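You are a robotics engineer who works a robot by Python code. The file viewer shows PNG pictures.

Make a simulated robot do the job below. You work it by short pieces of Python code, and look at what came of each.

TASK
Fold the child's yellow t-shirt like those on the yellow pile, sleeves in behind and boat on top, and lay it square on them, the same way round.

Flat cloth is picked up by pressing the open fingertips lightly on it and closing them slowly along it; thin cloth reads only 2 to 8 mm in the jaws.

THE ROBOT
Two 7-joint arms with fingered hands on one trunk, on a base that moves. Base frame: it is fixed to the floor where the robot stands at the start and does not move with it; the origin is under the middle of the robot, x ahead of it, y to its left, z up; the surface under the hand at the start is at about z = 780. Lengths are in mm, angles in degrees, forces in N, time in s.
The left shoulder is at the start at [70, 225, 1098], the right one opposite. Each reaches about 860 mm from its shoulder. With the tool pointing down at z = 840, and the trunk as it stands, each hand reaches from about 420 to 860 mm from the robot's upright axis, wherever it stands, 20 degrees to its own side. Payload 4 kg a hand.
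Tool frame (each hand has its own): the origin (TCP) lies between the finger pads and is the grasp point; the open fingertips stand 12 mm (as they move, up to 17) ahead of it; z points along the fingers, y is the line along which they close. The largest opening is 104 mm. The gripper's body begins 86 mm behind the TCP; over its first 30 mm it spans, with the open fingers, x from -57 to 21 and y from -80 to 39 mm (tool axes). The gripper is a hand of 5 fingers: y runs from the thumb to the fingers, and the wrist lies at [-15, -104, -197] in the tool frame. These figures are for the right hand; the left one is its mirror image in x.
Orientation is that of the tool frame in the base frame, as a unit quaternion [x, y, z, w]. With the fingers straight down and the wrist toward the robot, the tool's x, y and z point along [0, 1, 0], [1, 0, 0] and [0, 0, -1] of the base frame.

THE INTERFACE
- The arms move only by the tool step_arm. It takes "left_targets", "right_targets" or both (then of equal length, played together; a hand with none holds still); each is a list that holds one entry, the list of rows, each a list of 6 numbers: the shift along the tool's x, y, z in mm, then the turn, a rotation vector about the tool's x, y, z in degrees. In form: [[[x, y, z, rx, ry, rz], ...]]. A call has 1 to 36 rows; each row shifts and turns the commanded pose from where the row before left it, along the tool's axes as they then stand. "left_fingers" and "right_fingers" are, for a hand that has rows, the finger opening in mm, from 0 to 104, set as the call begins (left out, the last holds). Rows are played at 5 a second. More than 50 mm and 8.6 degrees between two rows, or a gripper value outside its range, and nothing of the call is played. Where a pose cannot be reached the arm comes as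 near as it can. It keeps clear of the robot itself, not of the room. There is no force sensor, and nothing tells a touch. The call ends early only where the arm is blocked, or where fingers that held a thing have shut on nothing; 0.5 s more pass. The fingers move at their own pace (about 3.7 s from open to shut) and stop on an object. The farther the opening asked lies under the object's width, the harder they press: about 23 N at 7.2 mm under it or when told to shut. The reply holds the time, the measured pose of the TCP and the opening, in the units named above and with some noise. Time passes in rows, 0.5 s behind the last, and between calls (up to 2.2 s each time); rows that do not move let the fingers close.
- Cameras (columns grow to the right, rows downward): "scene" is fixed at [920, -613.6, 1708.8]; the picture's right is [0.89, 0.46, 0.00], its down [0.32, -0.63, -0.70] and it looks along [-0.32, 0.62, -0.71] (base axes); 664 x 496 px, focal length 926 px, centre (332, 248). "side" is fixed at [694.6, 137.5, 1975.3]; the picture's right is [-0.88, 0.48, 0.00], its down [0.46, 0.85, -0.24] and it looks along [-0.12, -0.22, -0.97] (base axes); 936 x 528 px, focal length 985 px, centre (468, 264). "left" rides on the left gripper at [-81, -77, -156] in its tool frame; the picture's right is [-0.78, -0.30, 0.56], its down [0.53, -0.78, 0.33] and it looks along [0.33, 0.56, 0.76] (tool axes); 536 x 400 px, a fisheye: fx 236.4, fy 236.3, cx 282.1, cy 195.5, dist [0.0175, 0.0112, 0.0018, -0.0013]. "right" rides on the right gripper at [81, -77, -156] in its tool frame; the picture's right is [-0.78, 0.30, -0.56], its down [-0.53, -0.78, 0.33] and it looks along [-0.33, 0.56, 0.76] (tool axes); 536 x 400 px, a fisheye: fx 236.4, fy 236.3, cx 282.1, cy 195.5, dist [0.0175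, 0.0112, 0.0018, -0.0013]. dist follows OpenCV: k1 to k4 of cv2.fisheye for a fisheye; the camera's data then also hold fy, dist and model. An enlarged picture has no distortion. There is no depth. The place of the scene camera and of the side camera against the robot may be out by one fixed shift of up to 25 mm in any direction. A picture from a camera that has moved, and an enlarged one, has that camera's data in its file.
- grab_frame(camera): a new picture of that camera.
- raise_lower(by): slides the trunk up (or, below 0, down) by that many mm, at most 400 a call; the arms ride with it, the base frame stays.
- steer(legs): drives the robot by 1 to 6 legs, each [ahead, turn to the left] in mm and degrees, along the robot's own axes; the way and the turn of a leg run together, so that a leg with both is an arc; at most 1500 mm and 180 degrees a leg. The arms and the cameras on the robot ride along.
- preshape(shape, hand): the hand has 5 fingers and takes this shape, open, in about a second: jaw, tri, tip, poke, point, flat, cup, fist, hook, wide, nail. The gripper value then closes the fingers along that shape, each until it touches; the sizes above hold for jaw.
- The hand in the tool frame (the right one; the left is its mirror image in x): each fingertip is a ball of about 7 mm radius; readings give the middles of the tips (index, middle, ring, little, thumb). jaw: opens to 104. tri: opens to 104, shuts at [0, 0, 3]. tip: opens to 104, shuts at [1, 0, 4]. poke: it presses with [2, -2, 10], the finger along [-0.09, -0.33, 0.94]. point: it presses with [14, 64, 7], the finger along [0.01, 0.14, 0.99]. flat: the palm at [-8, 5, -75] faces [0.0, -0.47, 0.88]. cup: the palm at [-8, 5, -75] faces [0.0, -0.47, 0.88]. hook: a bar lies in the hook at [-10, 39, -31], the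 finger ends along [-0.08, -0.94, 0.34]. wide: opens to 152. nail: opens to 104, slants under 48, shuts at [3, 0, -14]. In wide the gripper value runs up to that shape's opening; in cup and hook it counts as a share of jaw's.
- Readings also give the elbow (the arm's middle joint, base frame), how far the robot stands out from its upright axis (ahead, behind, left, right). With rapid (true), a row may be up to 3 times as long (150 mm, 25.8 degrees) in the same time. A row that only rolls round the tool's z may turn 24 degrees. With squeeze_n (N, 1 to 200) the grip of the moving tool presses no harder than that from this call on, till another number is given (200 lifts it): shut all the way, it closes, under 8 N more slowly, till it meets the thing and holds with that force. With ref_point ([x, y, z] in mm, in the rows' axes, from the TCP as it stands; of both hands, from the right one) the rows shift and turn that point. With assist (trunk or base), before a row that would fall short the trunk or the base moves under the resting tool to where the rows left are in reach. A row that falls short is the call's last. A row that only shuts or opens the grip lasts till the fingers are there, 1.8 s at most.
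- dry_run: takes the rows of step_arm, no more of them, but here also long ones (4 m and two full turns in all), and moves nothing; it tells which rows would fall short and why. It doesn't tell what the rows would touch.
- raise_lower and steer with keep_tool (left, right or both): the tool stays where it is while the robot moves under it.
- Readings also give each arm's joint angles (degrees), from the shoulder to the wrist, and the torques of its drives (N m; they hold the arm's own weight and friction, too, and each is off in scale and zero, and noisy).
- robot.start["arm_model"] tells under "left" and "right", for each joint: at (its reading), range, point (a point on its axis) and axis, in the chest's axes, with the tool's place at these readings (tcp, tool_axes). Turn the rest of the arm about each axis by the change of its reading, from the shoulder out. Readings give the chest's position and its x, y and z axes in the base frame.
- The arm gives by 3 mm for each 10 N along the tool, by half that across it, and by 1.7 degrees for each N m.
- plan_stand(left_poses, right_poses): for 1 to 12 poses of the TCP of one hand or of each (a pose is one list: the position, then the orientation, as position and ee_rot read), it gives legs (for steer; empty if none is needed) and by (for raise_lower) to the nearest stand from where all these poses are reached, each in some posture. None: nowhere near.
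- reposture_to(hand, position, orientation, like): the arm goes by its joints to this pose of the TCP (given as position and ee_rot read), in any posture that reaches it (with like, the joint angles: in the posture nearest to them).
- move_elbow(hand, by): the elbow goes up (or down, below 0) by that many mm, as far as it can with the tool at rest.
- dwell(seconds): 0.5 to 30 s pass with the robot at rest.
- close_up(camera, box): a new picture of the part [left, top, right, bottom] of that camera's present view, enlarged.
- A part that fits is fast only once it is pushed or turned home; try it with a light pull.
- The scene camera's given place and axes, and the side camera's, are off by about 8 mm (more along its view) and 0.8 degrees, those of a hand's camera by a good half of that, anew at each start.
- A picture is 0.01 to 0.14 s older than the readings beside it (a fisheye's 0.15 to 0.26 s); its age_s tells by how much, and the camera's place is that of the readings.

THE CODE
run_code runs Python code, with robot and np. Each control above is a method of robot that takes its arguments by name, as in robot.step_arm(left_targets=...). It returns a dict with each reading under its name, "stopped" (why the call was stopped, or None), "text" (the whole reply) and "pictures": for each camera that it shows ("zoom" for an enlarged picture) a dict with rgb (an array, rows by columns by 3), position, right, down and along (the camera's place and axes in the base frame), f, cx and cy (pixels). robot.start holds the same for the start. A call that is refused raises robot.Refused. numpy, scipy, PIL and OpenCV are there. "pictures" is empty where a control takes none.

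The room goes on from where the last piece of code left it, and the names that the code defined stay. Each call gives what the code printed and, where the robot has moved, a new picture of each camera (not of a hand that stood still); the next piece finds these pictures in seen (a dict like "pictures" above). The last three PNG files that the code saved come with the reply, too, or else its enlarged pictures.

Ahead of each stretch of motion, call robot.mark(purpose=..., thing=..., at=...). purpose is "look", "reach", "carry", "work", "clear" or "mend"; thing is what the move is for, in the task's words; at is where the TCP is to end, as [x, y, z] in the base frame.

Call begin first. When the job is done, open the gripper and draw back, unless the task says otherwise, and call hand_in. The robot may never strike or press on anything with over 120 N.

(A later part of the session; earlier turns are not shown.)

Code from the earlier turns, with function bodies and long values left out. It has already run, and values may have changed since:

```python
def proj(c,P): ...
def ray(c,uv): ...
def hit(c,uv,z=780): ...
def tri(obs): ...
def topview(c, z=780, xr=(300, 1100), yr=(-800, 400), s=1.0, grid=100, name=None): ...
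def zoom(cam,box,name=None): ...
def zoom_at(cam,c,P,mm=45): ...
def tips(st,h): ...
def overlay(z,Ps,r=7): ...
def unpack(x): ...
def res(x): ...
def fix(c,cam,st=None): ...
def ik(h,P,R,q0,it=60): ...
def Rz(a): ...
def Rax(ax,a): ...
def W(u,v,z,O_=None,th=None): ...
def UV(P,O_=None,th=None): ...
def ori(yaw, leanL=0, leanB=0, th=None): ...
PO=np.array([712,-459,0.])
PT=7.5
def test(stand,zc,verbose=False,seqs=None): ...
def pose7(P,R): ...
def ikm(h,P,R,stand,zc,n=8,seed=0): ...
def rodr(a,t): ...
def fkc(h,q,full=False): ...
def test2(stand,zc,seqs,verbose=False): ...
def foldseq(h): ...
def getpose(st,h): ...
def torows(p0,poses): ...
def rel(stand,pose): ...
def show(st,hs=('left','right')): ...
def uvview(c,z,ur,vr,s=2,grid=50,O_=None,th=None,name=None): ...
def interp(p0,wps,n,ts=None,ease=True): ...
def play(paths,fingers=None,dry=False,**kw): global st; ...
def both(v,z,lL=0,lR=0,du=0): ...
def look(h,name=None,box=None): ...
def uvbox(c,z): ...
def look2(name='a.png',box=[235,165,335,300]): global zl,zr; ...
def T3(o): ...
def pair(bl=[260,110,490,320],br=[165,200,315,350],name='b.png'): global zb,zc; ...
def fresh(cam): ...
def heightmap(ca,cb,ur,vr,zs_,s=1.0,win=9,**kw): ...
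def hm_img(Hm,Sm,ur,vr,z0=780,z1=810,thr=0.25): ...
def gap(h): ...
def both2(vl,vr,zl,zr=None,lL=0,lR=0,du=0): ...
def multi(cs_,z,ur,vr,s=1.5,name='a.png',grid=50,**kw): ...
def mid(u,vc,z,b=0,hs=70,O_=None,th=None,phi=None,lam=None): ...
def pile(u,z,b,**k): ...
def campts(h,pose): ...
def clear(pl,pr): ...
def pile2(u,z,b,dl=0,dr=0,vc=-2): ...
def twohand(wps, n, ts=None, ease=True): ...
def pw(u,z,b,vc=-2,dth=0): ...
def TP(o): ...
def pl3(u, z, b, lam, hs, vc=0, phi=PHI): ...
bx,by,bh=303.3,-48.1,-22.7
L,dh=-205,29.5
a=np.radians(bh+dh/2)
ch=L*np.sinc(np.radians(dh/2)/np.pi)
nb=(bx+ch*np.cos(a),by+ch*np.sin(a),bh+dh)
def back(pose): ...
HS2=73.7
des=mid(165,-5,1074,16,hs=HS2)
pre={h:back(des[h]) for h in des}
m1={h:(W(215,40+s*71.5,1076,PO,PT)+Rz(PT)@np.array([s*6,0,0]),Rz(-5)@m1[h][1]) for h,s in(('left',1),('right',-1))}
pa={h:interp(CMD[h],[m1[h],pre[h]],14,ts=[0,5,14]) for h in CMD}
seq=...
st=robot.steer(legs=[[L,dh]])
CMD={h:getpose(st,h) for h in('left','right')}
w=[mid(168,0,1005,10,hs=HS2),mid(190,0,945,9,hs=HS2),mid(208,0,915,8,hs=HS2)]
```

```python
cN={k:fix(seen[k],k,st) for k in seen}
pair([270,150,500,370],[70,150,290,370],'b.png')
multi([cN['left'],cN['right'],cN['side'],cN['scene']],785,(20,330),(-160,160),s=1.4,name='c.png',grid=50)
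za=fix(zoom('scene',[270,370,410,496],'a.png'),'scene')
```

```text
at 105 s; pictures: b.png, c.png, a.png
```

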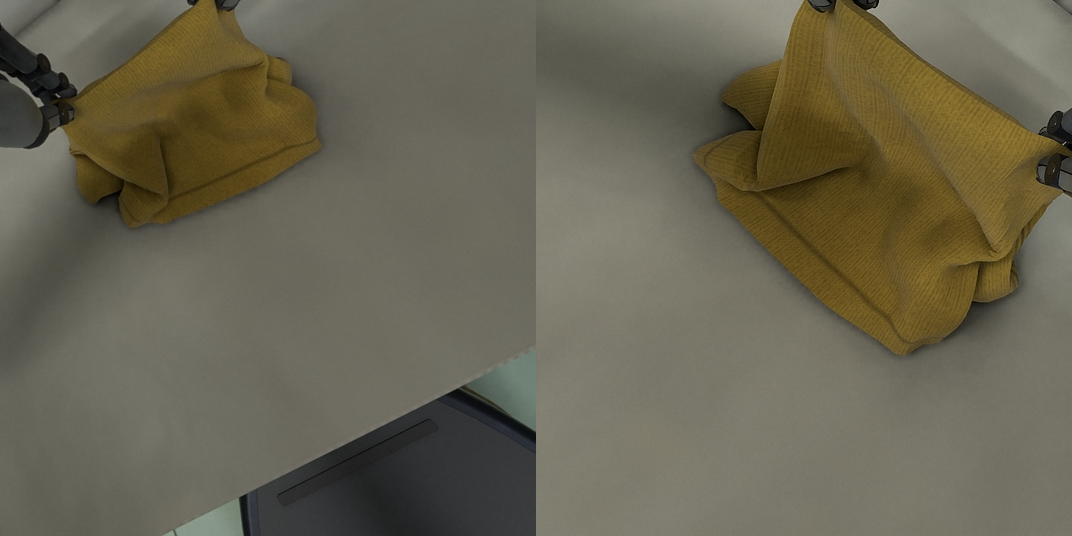

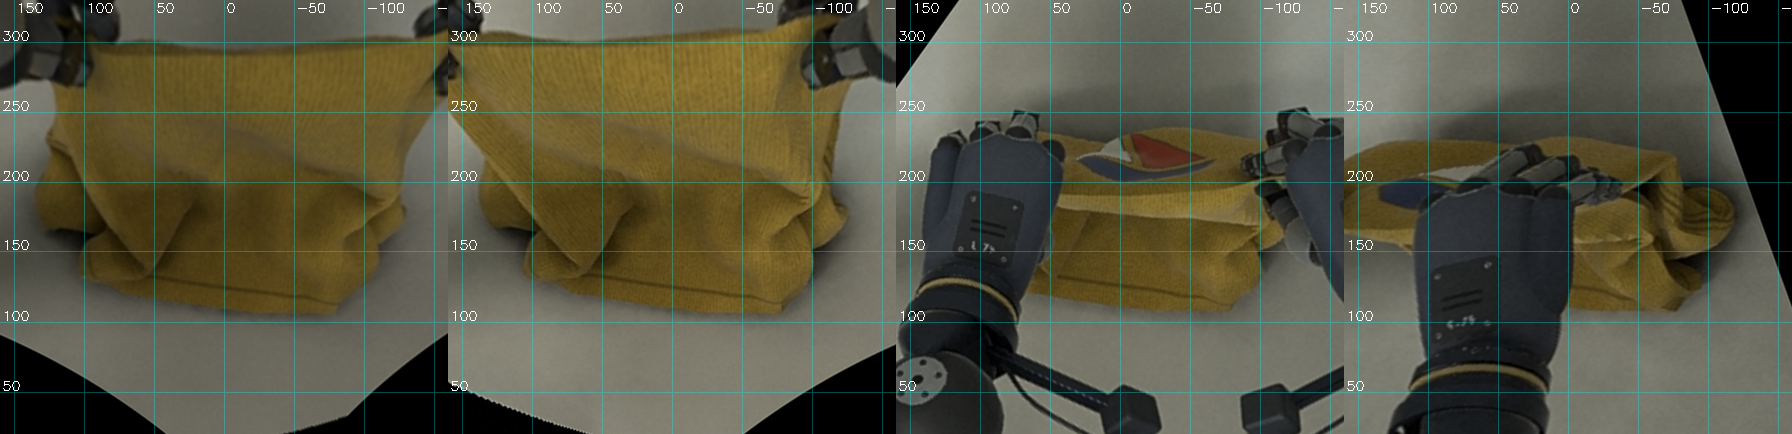

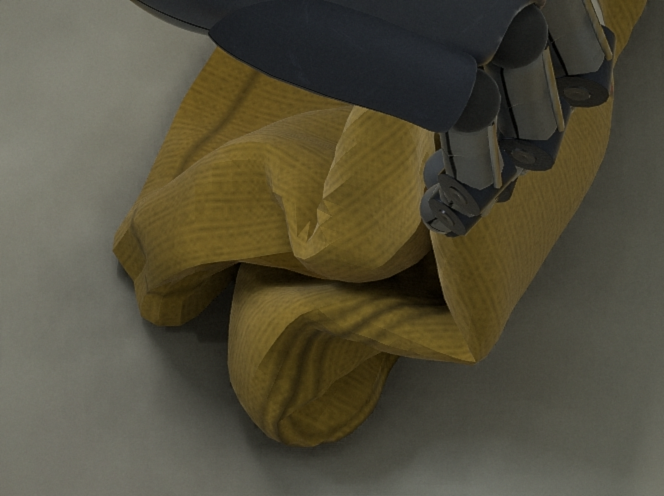

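```python
robot.mark(purpose='mend',thing="t-shirt, laid down with its hem free",at=[float(a) for a in W(288,HS2,820)])
w=[mid(248,0,885,5,hs=HS2),mid(275,0,850,2,hs=HS2),mid(288,0,820,0,hs=HS2)]
play({h:interp(CMD[h],[p[h] for p in w],9) for h in CMD})
za=fix(zoom('scene',[270,300,520,496],'a.png'),'scene')
multi([fresh('left'),fresh('right'),fresh('side')],788,(40,340),(-160,160),s=1.8,name='c.png',grid=50)
```

```text
t 106.8 stopped None chest [100.1, -19.1, 1095.3]
left uvz [287.9  73.1 819.4] err [-0.1 -0.6 -0.6] rot [-0.1 -0.1 -0. ] w 0.0 elbow [436.0, 333.0, 1006.0] 
   tips z [809.1 804.4 806.7 817.2 808.6] tq [24.1, 0.33, 6.22, 1.2, -0.73, 0.54, 0.01]
right uvz [288.7 -74.8 819. ] err [ 0.7 -1.1 -1. ] rot [-0.2 -0.  -0.2] w 0.0 elbow [471.0, -407.0, 1027.0] 
   tips z [808.4 805.8 808.  816.9 807.1] tq [15.43, 1.49, 9.12, 0.65, -0.34, 0.93, 0.28]
["left joints allow a turn about the tool's z of: [90.0, -90.0]", "right joints allow a turn about the tool's z of: [130.0, -90.0]"]
at 107 s; pictures: scene, right, left, side, a.png, c.png
```

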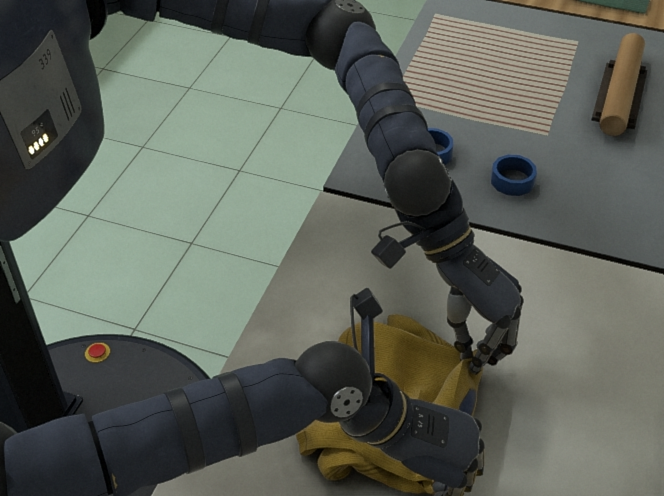

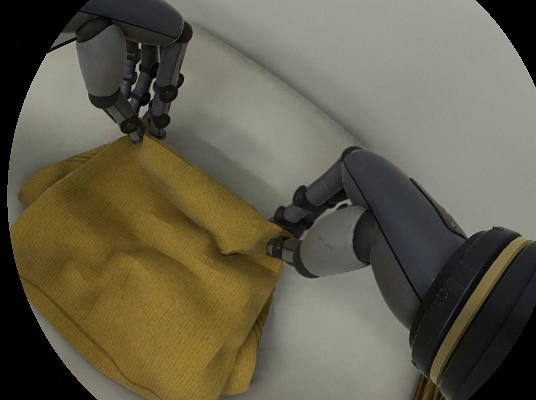

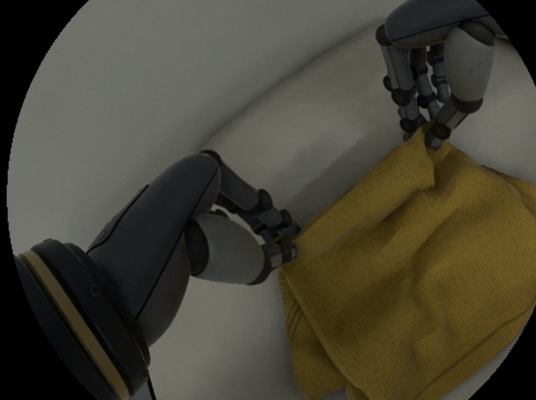

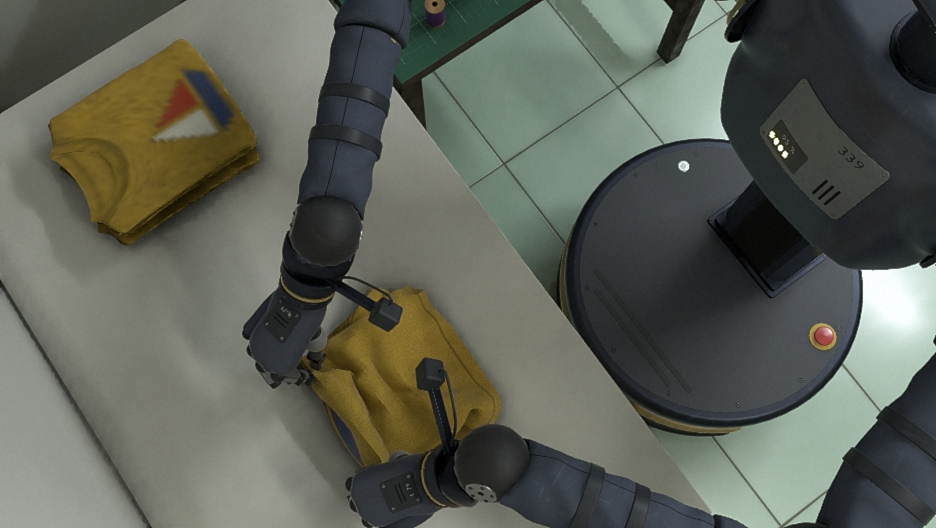

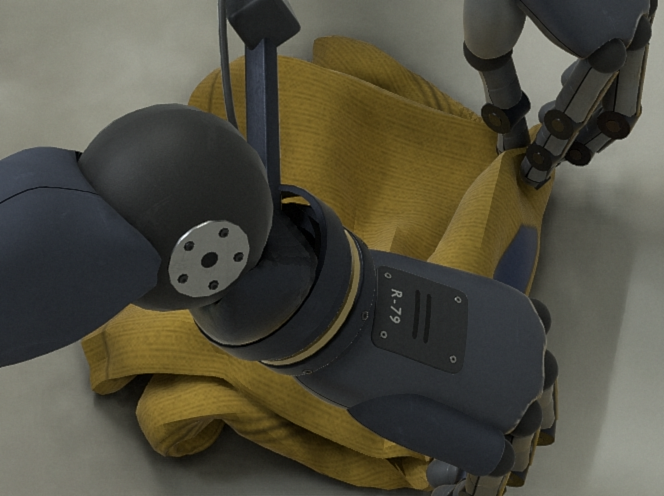

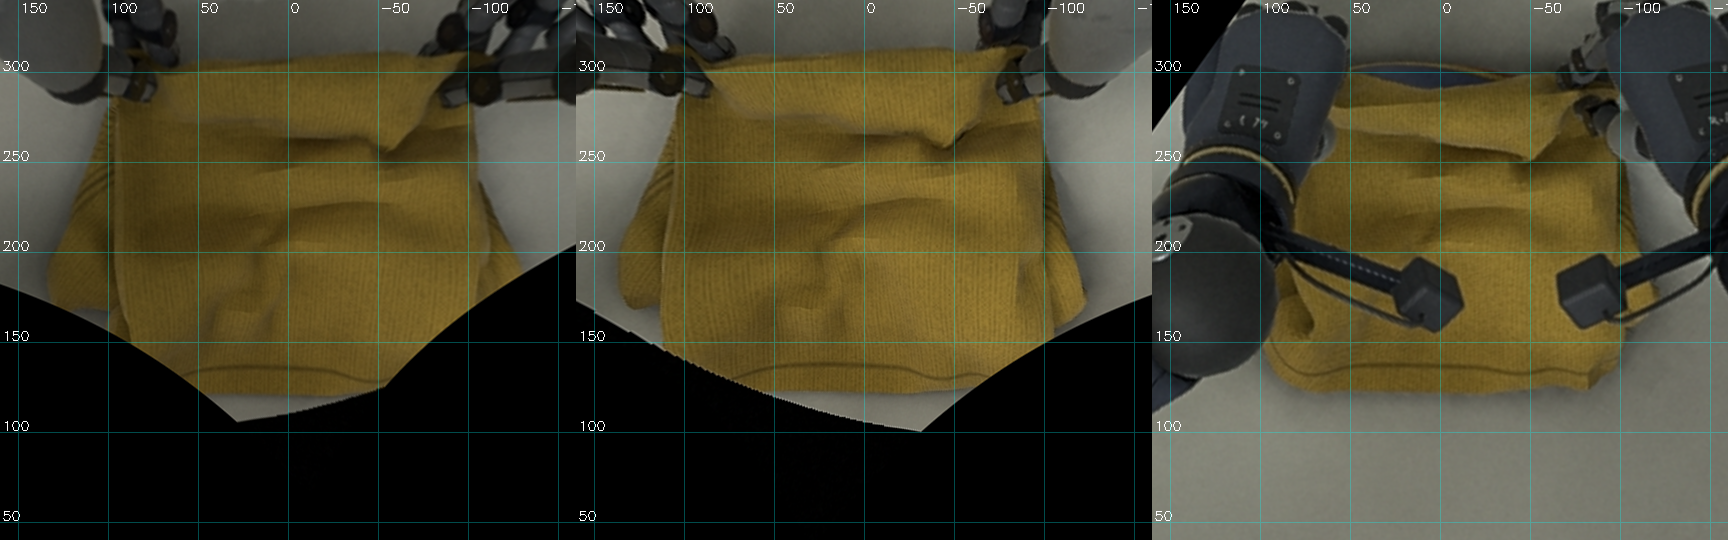

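```python
robot.mark(purpose='mend',thing="t-shirt, laid down with its hem free",at=[float(a) for a in W(325,HS2,815)])
w=[mid(325,0,815,0,hs=HS2)]
play({h:interp(CMD[h],[p[h] for p in w],4) for h in CMD})
za=fix(zoom('scene',[280,300,530,496],'a.png'),'scene')
multi([fresh('left'),fresh('right'),fresh('side')],788,(70,370),(-160,160),s=1.8,name='c.png',grid=50)
```

```text
t 108.2 stopped None chest [100.1, -19.2, 1095.3]
left uvz [324.7  72.6 814.8] err [-0.3 -1.1 -0.2] rot [-0.1 -0.1 -0. ] w 0.0 elbow [446.0, 309.0, 1008.0] 
   tips z [804.5 799.8 802.1 812.6 804. ] tq [25.46, 0.34, 5.92, 1.55, -0.65, 0.54, 0.01]
right uvz [325.7 -74.3 813.8] err [ 0.7 -0.6 -1.2] rot [-0.2 -0.  -0.2] w 0.0 elbow [485.0, -379.0, 1024.0] 
   tips z [803.2 800.6 802.8 811.7 801.9] tq [16.49, 1.23, 8.94, 0.75, -0.29, 1.09, 0.3]
["left joints allow a turn about the tool's z of: [70.0, -70.0]", "right joints allow a turn about the tool's z of: [100.0, -70.0]"]
at 108 s; pictures: scene, right, left, side, a.png, c.png
```

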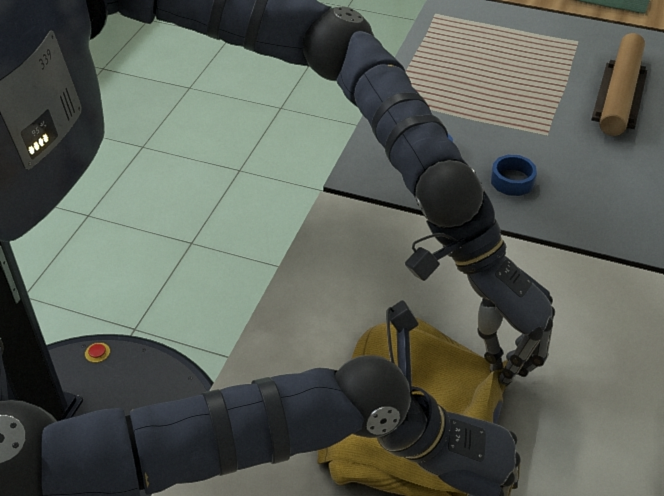

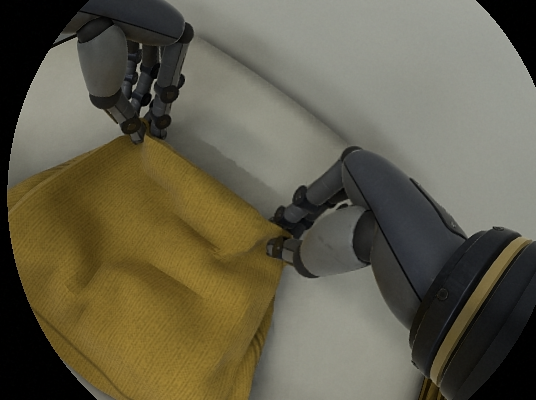

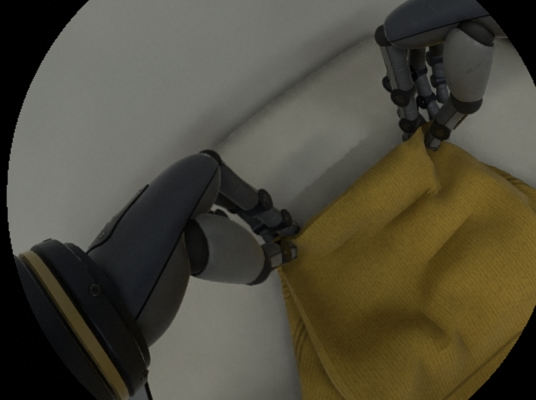

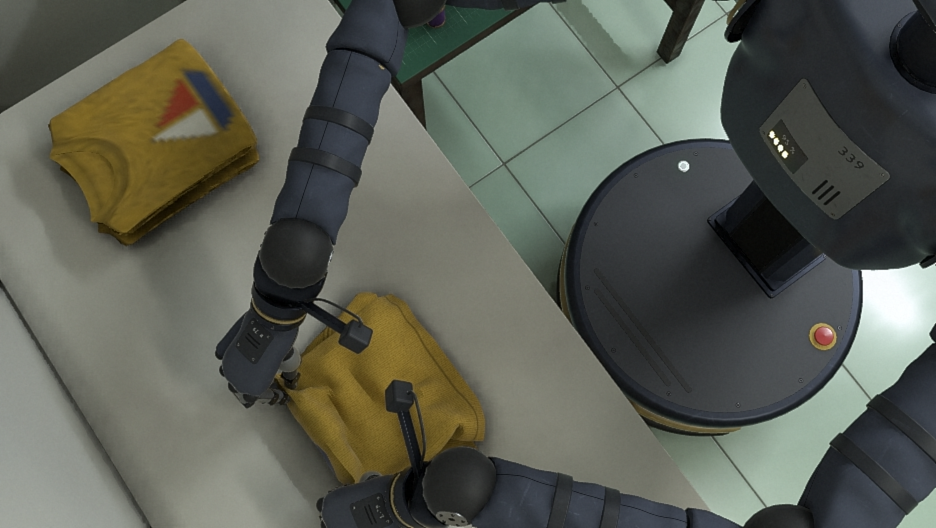

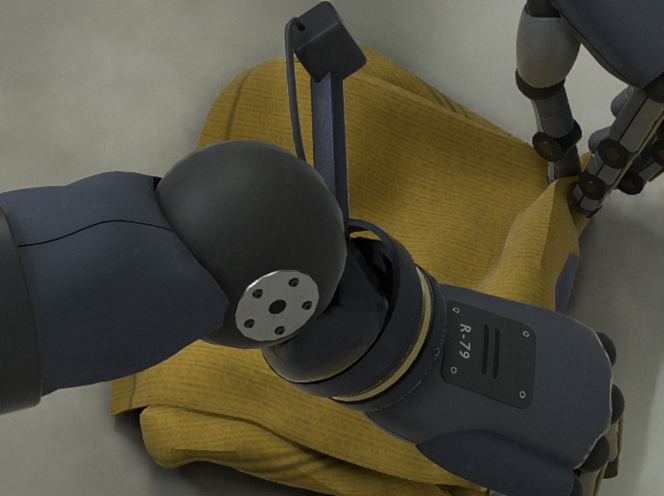

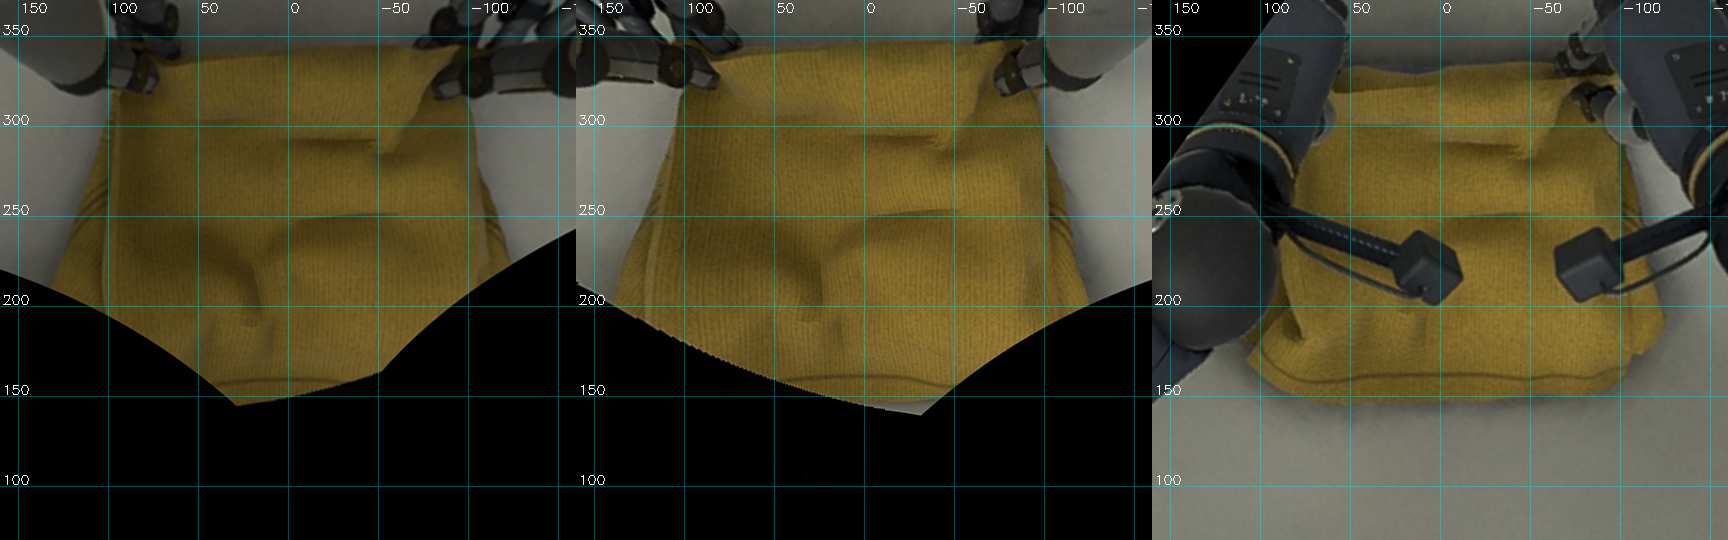

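```python
w=[mid(330,0,900,8,hs=HS2),mid(370,0,1010,20,hs=HS2),mid(440,0,1025,30,hs=HS2)]
nx=[mid(435,0,988,30,hs=HS2),mid(340,0,975,32,hs=HS2),mid(270,0,925,33,hs=HS2),mid(205,0,855,34,hs=HS2),mid(165,0,806,35,hs=HS2)]
r=play({h:[p[h] for p in w+nx] for h in CMD},dry=True)
robot.mark(purpose='mend',thing="t-shirt, laid with its collar half on top",at=[float(a) for a in W(165,HS2,806)])
play({h:interp(CMD[h],[p[h] for p in w],14) for h in CMD})
print(gap('left'),gap('right'))
pair([260,120,520,380],[50,120,310,380],'b.png')
zd=fix(zoom('side',[40,300,340,528],'c.png'),'side')
```

```text
every row is in reach
left fingertips at the last pose, as now bent (base frame): [[638.0, 24.0, 805.0], [642.0, 42.0, 805.0], [636.0, 60.0, 804.0], [632.0, 76.0, 815.0], [628.0, 34.0, 799.0]]
right fingertips at the last pose, as now bent (base frame): [[655.0, -104.0, 804.0], [662.0, -121.0, 805.0], [660.0, -139.0, 803.0], [661.0, -156.0, 814.0], [645.0, -115.0, 795.0]]
t 111.7 stopped None chest [100.1, -19.2, 1095.0]
left uvz [ 439.5   73.3 1025.2] err [-0.5 -0.4  0.2] rot [-0.1  0.2  0.2] w 0.0 elbow [464.0, 286.0, 1086.0] 
   tips z [1017.8 1016.  1016.  1027.4 1011.6] tq [27.66, 0.69, 5.48, 1.11, -0.92, 0.63, 0.03]
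right uvz [ 440.6  -74.7 1023.7] err [ 0.6 -1.  -1.3] rot [-0.1  0.  -0.2] w 0.0 elbow [506.0, -351.0, 1080.0] 
   tips z [1015.9 1015.1 1015.5 1025.8 1007.5] tq [18.14, 1.46, 8.57, 1.12, -0.38, 1.41, 0.28]
["left joints allow a turn about the tool's z of: [20.0, -60.0]", "right joints allow a turn about the tool's z of: [100.0, -10.0]"]
[17.6 18.1] [18.  19.9]
at 112 s; pictures: scene, right, left, side, b.png, c.png
```

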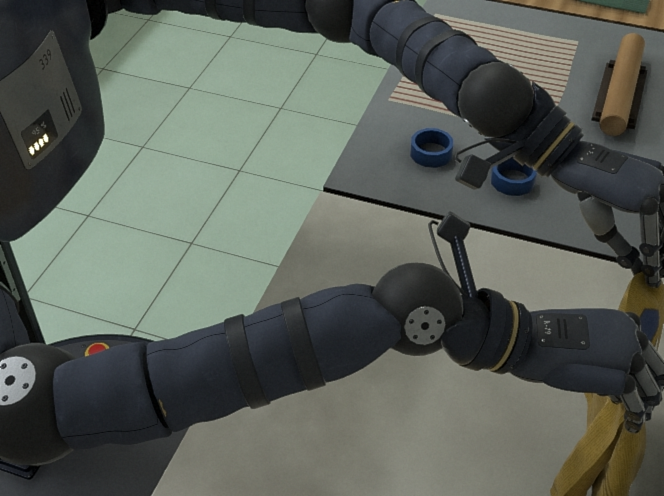

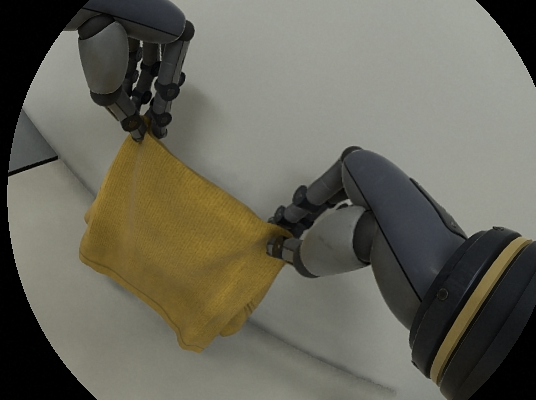

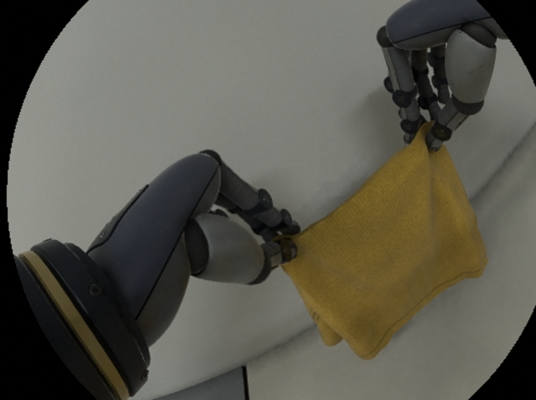

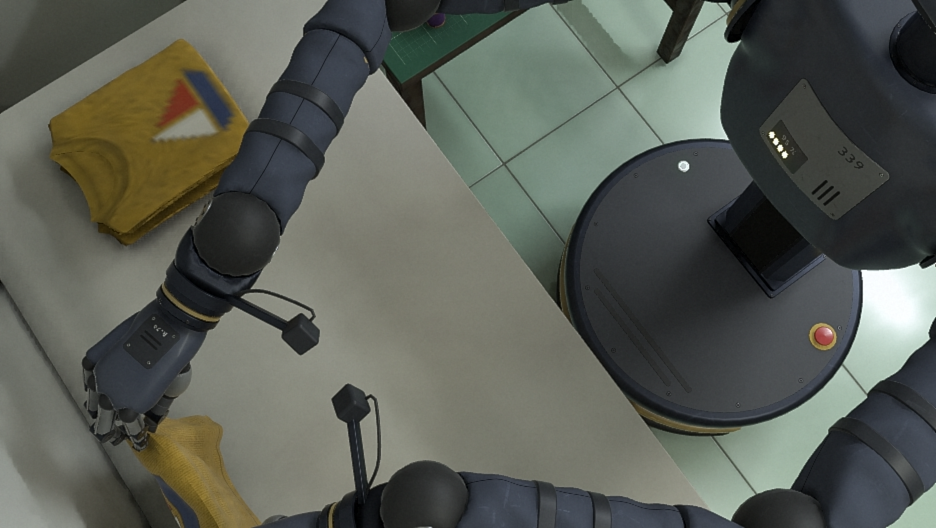

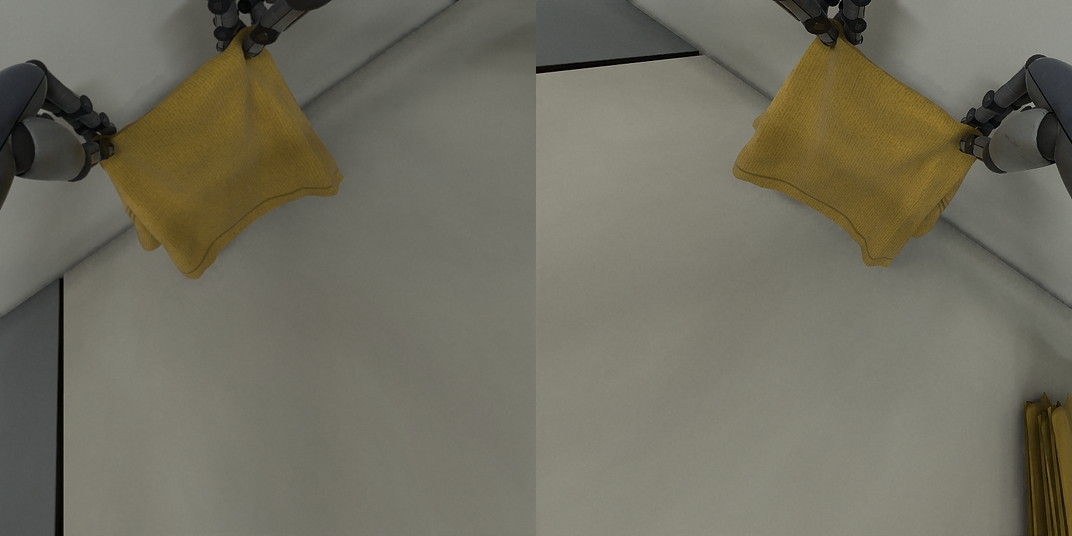

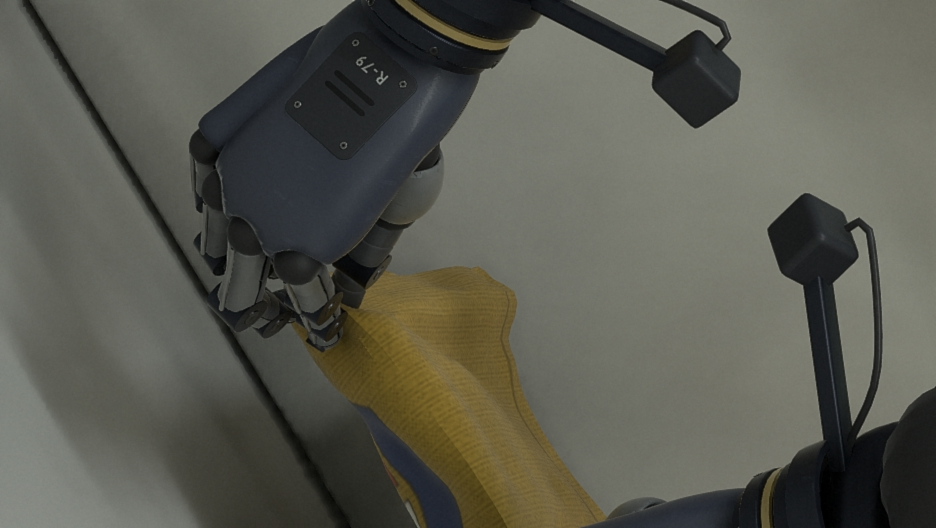

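```python
show(st)
print(CMD)
a=robot.grab_frame(camera='scene'); b=robot.grab_frame(camera='side')
from PIL import Image
Image.fromarray(a['pictures']['scene']['rgb']).save('s1.png'); Image.fromarray(b['pictures']['side']['rgb']).save('s2.png')
```

```text
t 111.7 stopped None base [101.3, -18.2, 6.9] chest [100.1, -19.2, 1095.0]
left [904.0, 66.3, 1025.2] uv [ 439.5   73.3 1025.2] w 0.0 q [87.6, 9.0, -75.4, 55.6, 37.7, -42.9, 48.2] elbow [464.0, 286.0, 1086.0]
right [923.1, -80.4, 1023.7] uv [ 440.6  -74.7 1023.7] w 0.0 q [86.0, 31.3, -74.1, 65.6, 53.5, -36.7, 32.2] elbow [506.0, -351.0, 1080.0]
{'left': (array([ 904.4,   66.8, 1025. ]), array([[ 0.1,  0.9,  0.5],
       [ 1. , -0.1, -0.1],
       [-0.1,  0.5, -0.9]])), 'right': (array([ 922.4,  -79.5, 1025. ]), array([[-0.4,  0.8,  0.5],
       [ 0.9,  0.3,  0.2],
       [ 0.1,  0.5, -0.9]]))}
at 113 s; pictures: s1.png, s2.png
```

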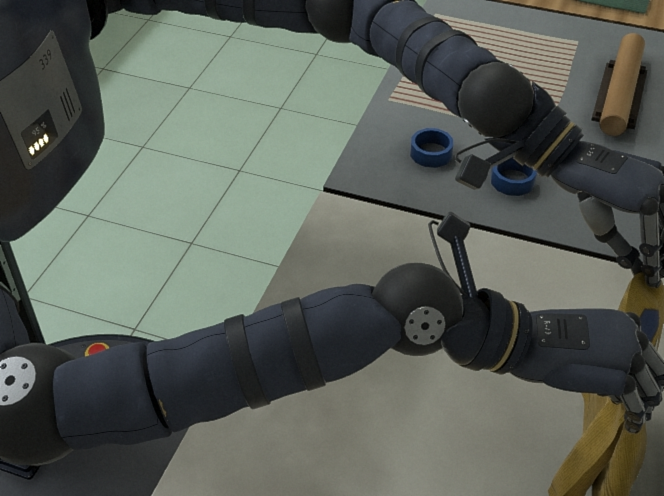

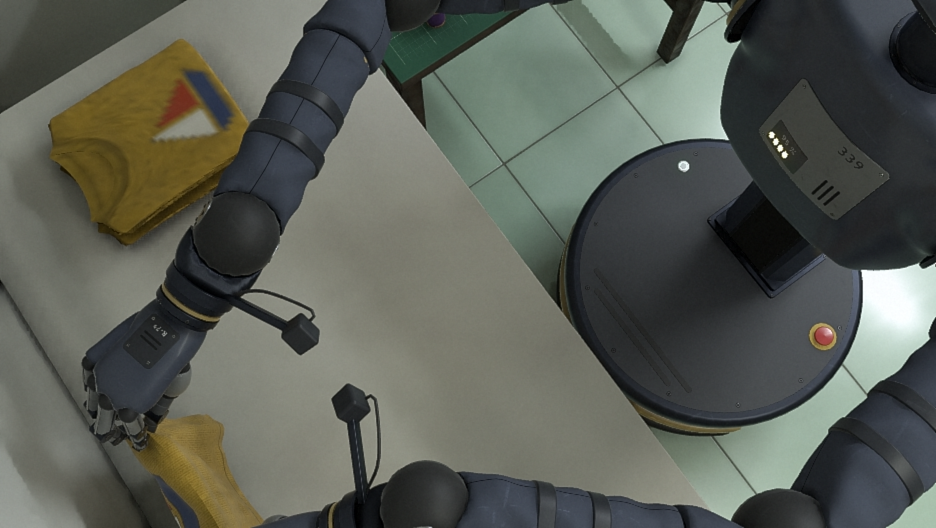

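```python
cl=fresh('left'); cr=fresh('right')
Image.fromarray(np.hstack([cl['rgb'],cr['rgb']])).resize((1608,600),Image.LANCZOS).save('a.png')
zoom('scene',[480,200,664,496],'b.png')
zoom('side',[60,380,300,528],'c.png')
print(gap('left'),gap('right'))
```

```text
[17.6 18.1] [18.  19.9]
at 113 s; pictures: a.png, b.png, c.png
```

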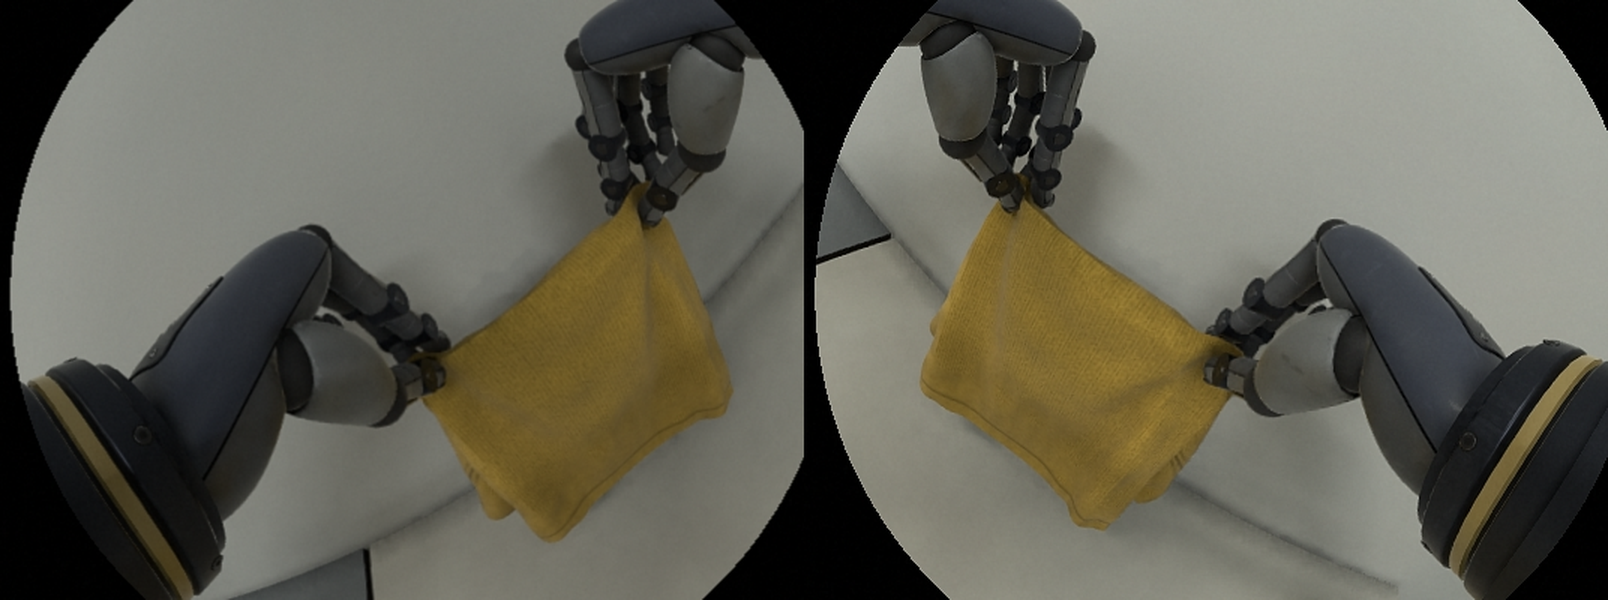

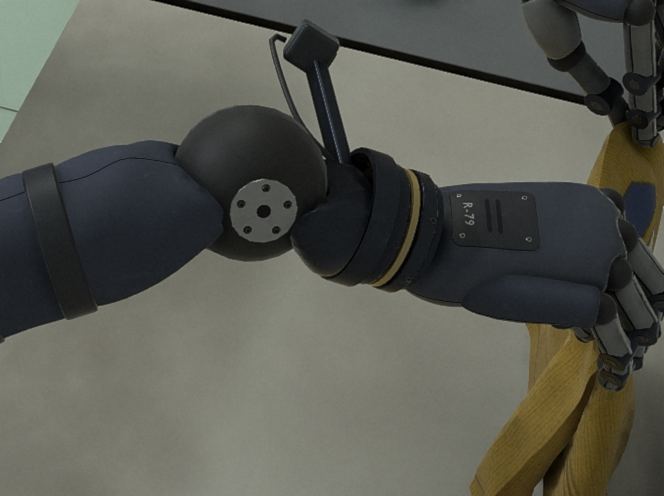

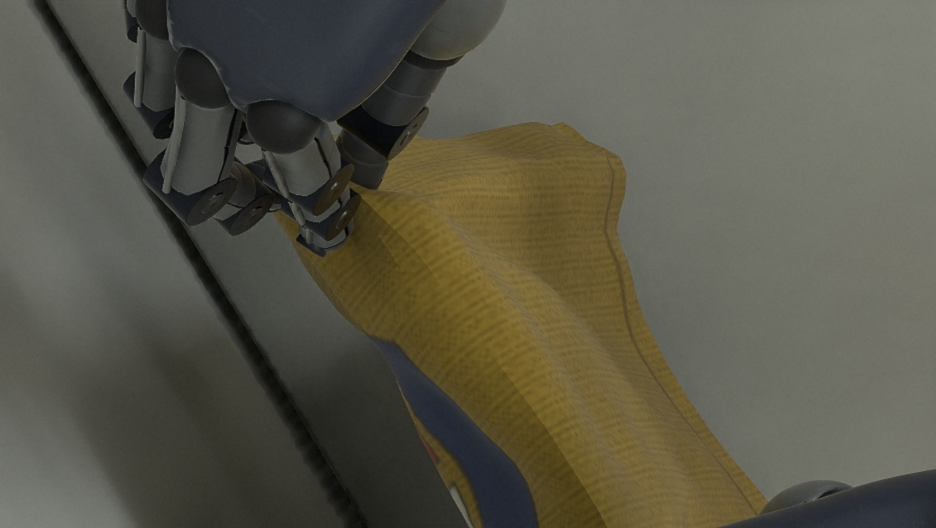

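```python
nx=[mid(435,0,988,30,hs=HS2),mid(340,0,975,32,hs=HS2),mid(270,0,925,33,hs=HS2),mid(205,0,855,34,hs=HS2),mid(165,0,806,35,hs=HS2)]
robot.mark(purpose='mend',thing="child's yellow t-shirt",at=[float(x) for x in nx[-1]['right'][0]])
paths={h:interp(CMD[h],[w[h] for w in nx],22) for h in('left','right')}
play(paths)
print(gap('left'),gap('right'))
```

```text
t 118.1 stopped None chest [100.2, -19.2, 1094.9]
left uvz [165.1  73.1 806. ] err [ 0.1 -0.6  0. ] rot [-0.1 -0.   0.1] w 0.0 elbow [363.0, 380.0, 915.0] 
   tips z [799.2 797.9 797.3 808.6 792. ] tq [16.65, -0.08, 5.43, 2.65, -1.28, 0.14, -0.03]
right uvz [165.8 -74.6 805.4] err [ 0.8 -0.9 -0.6] rot [-0.1  0.  -0. ] w 0.0 elbow [351.0, -488.0, 950.0] 
   tips z [798.1 797.8 797.7 808.  788.7] tq [8.99, 5.8, 7.52, 3.1, -0.63, 0.43, 0.18]
["left joints allow a turn about the tool's z of: [210.0, -90.0]", "right joints allow a turn about the tool's z of: [110.0, -310.0]"]
[17.6 18.1] [18.  19.9]
at 118 s; pictures: scene, right, left, side
```

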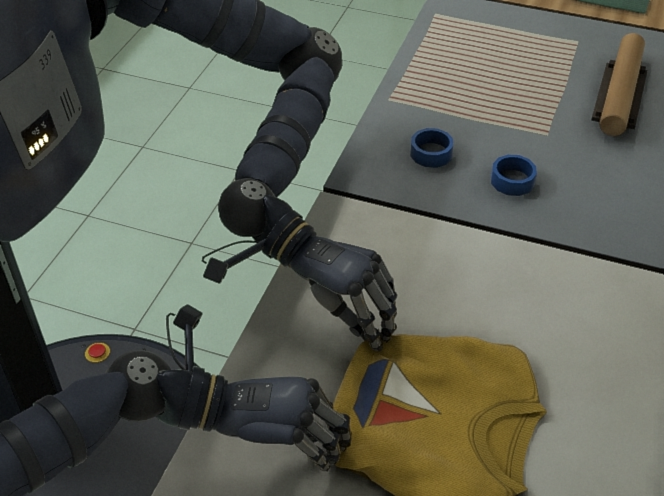

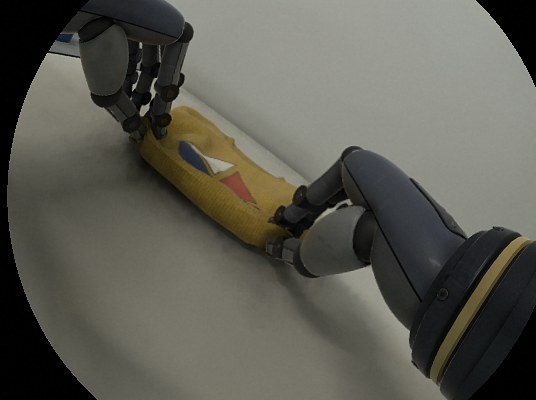

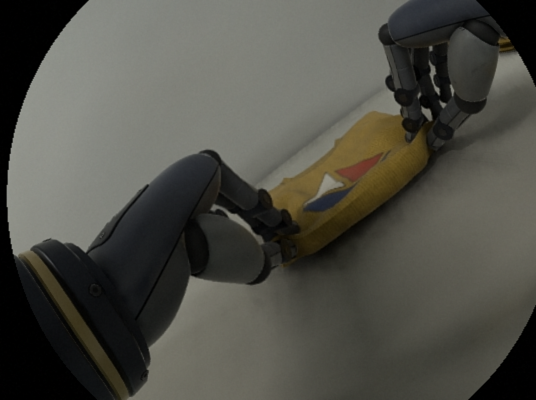

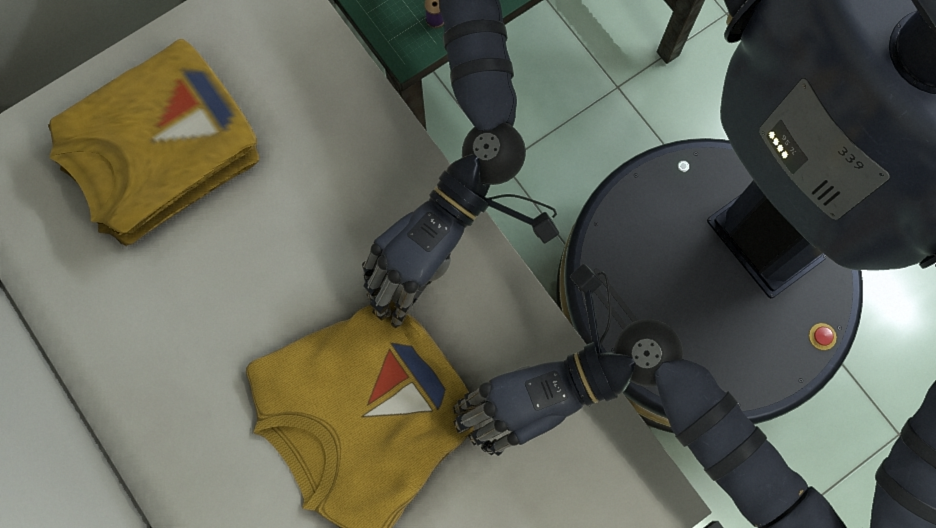

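```python
cs=fresh('side'); cc=fresh('scene')
z1=fix(zoom('side',[200,270,520,528]),'side'); z2=fix(zoom('scene',[300,300,600,496]),'scene')
multi([z1,z2],790,(120,440),(-180,180),s=2.2,name='a.png',grid=50)
Image.fromarray(z2['rgb']).save('b.png'); Image.fromarray(z1['rgb']).save('c.png')
```

```text
at 118 s; pictures: a.png, b.png, c.png
```

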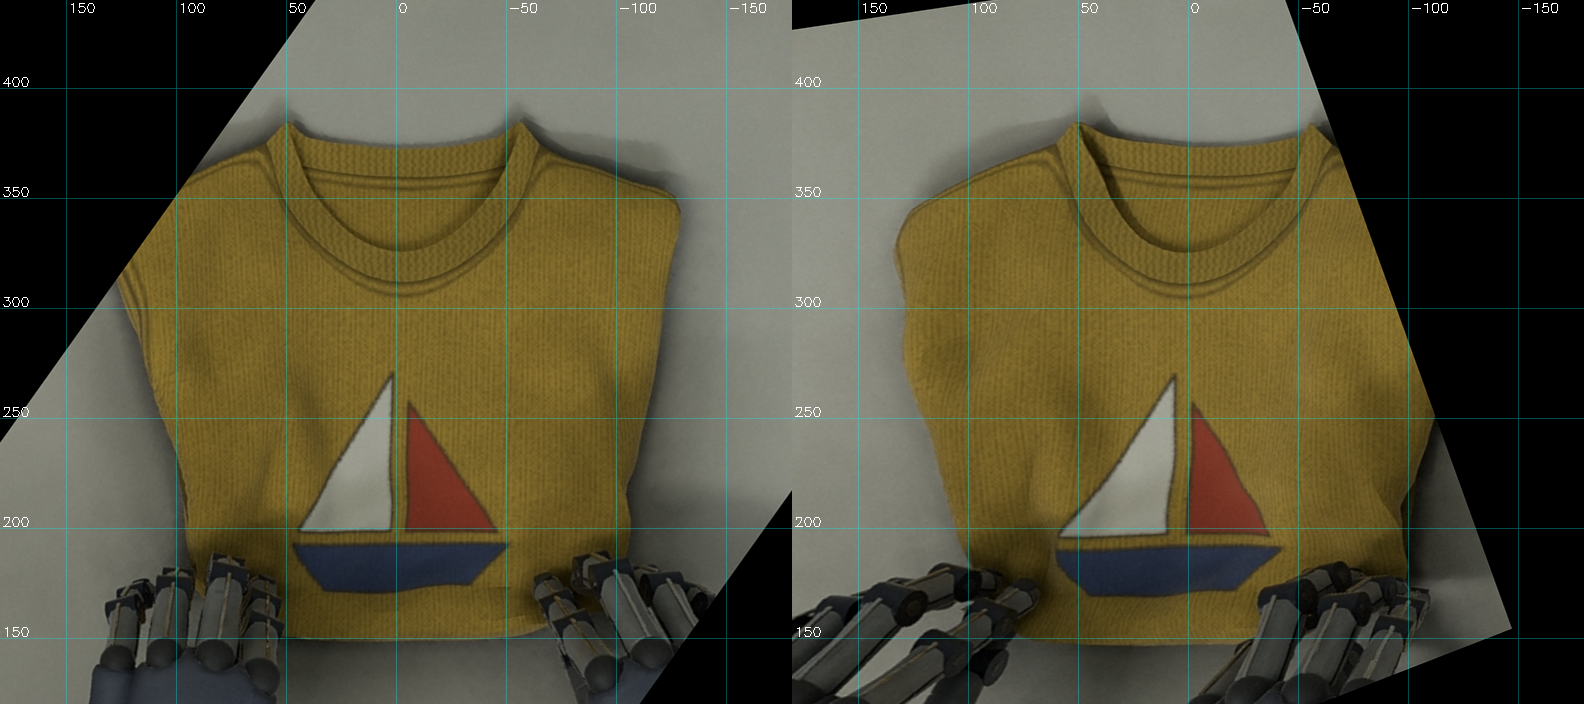

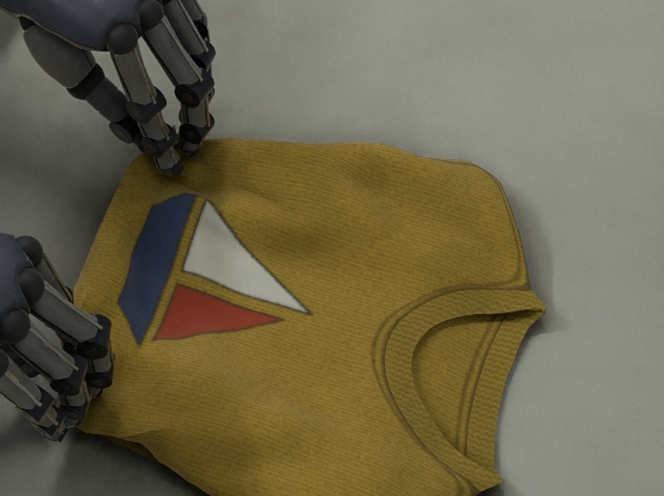

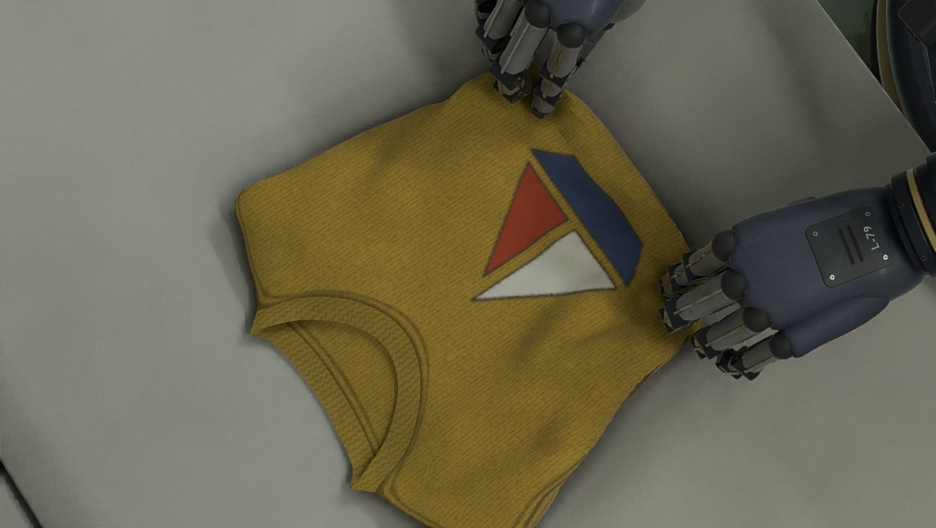

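```python
from PIL import ImageDraw
def crop(c,box,s=5):
    im=Image.fromarray(c['rgb']).crop(box).resize(((box[2]-box[0])*s,(box[3]-box[1])*s),Image.LANCZOS); d=ImageDraw.Draw(im)
    for x in range((box[0]//20+1)*20,box[2],20): d.line([((x-box[0]+.5)*s,0),((x-box[0]+.5)*s,8)],fill='cyan'); d.text(((x-box[0])*s,10),str(x),fill='cyan')
    for y in range((box[1]//20+1)*20,box[3],20): d.line([(0,(y-box[1]+.5)*s),(8,(y-box[1]+.5)*s)],fill='cyan'); d.text((10,(y-box[1])*s),str(y),fill='cyan')
    return np.array(im)
Image.fromarray(np.hstack([crop(cl,(300,220,500,380),4),crop(cr,(65,220,265,380),4)])).save('a.png')
```

```text
at 118 s; pictures: a.png
```

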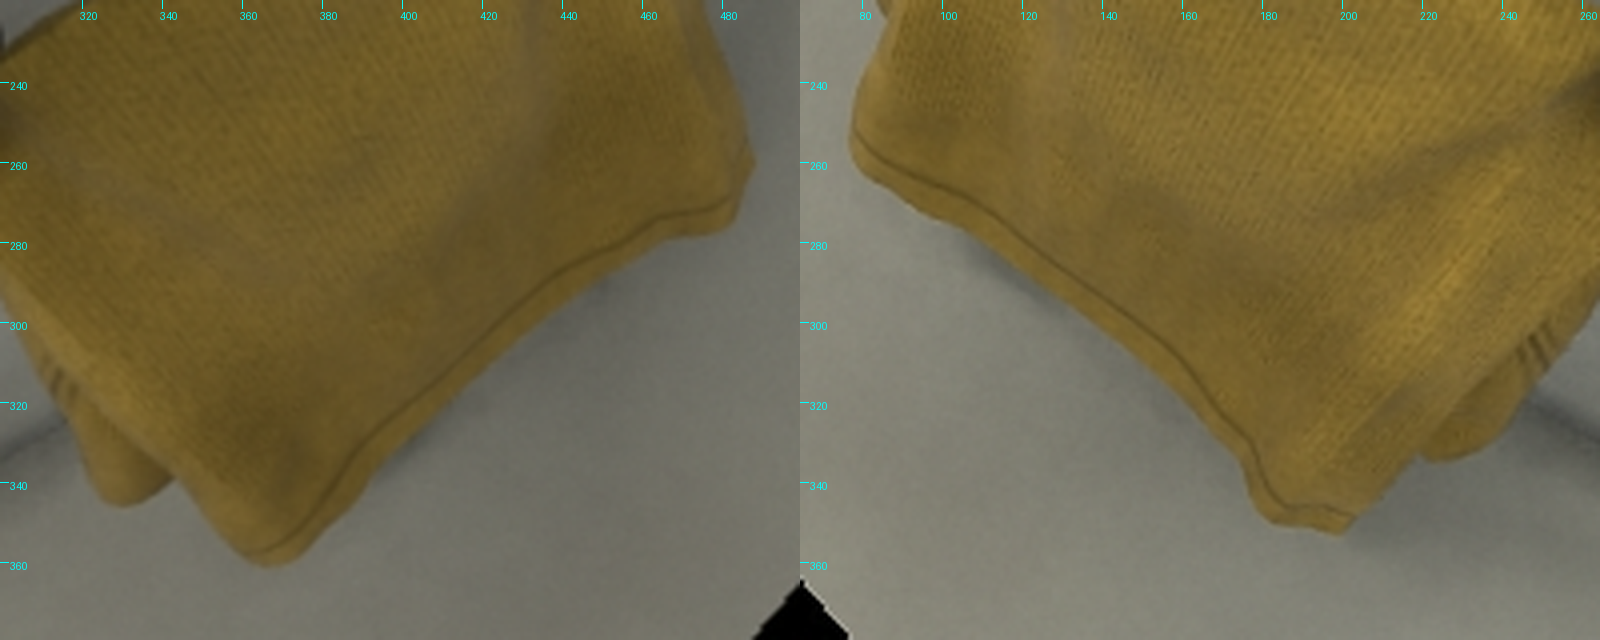

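```python
print(T3([(cl,(364,361)),(cr,(79,262))]), T3([(cl,(483,275)),(cr,(184,350))]), T3([(cl,(488,260)),(cr,(200,353))]))
Hm,Sm=heightmap(z1,z2,(150,400),(-140,140),list(np.arange(780,815,1.0)))
Image.fromarray(hm_img(Hm,Sm,(150,400),(-140,140))).save('a.png')
pair([200,100,450,330],[100,90,350,320],'b.png')
```

```text
(array([427.8, 110.2, 785.8]), [2.0, 2.0]) (array([404.7, -79. , 827.8]), [1.2, 1.2]) (array([412.7, -97.9, 830.2]), [0.6, 0.6])
at 118 s; pictures: a.png, b.png
```

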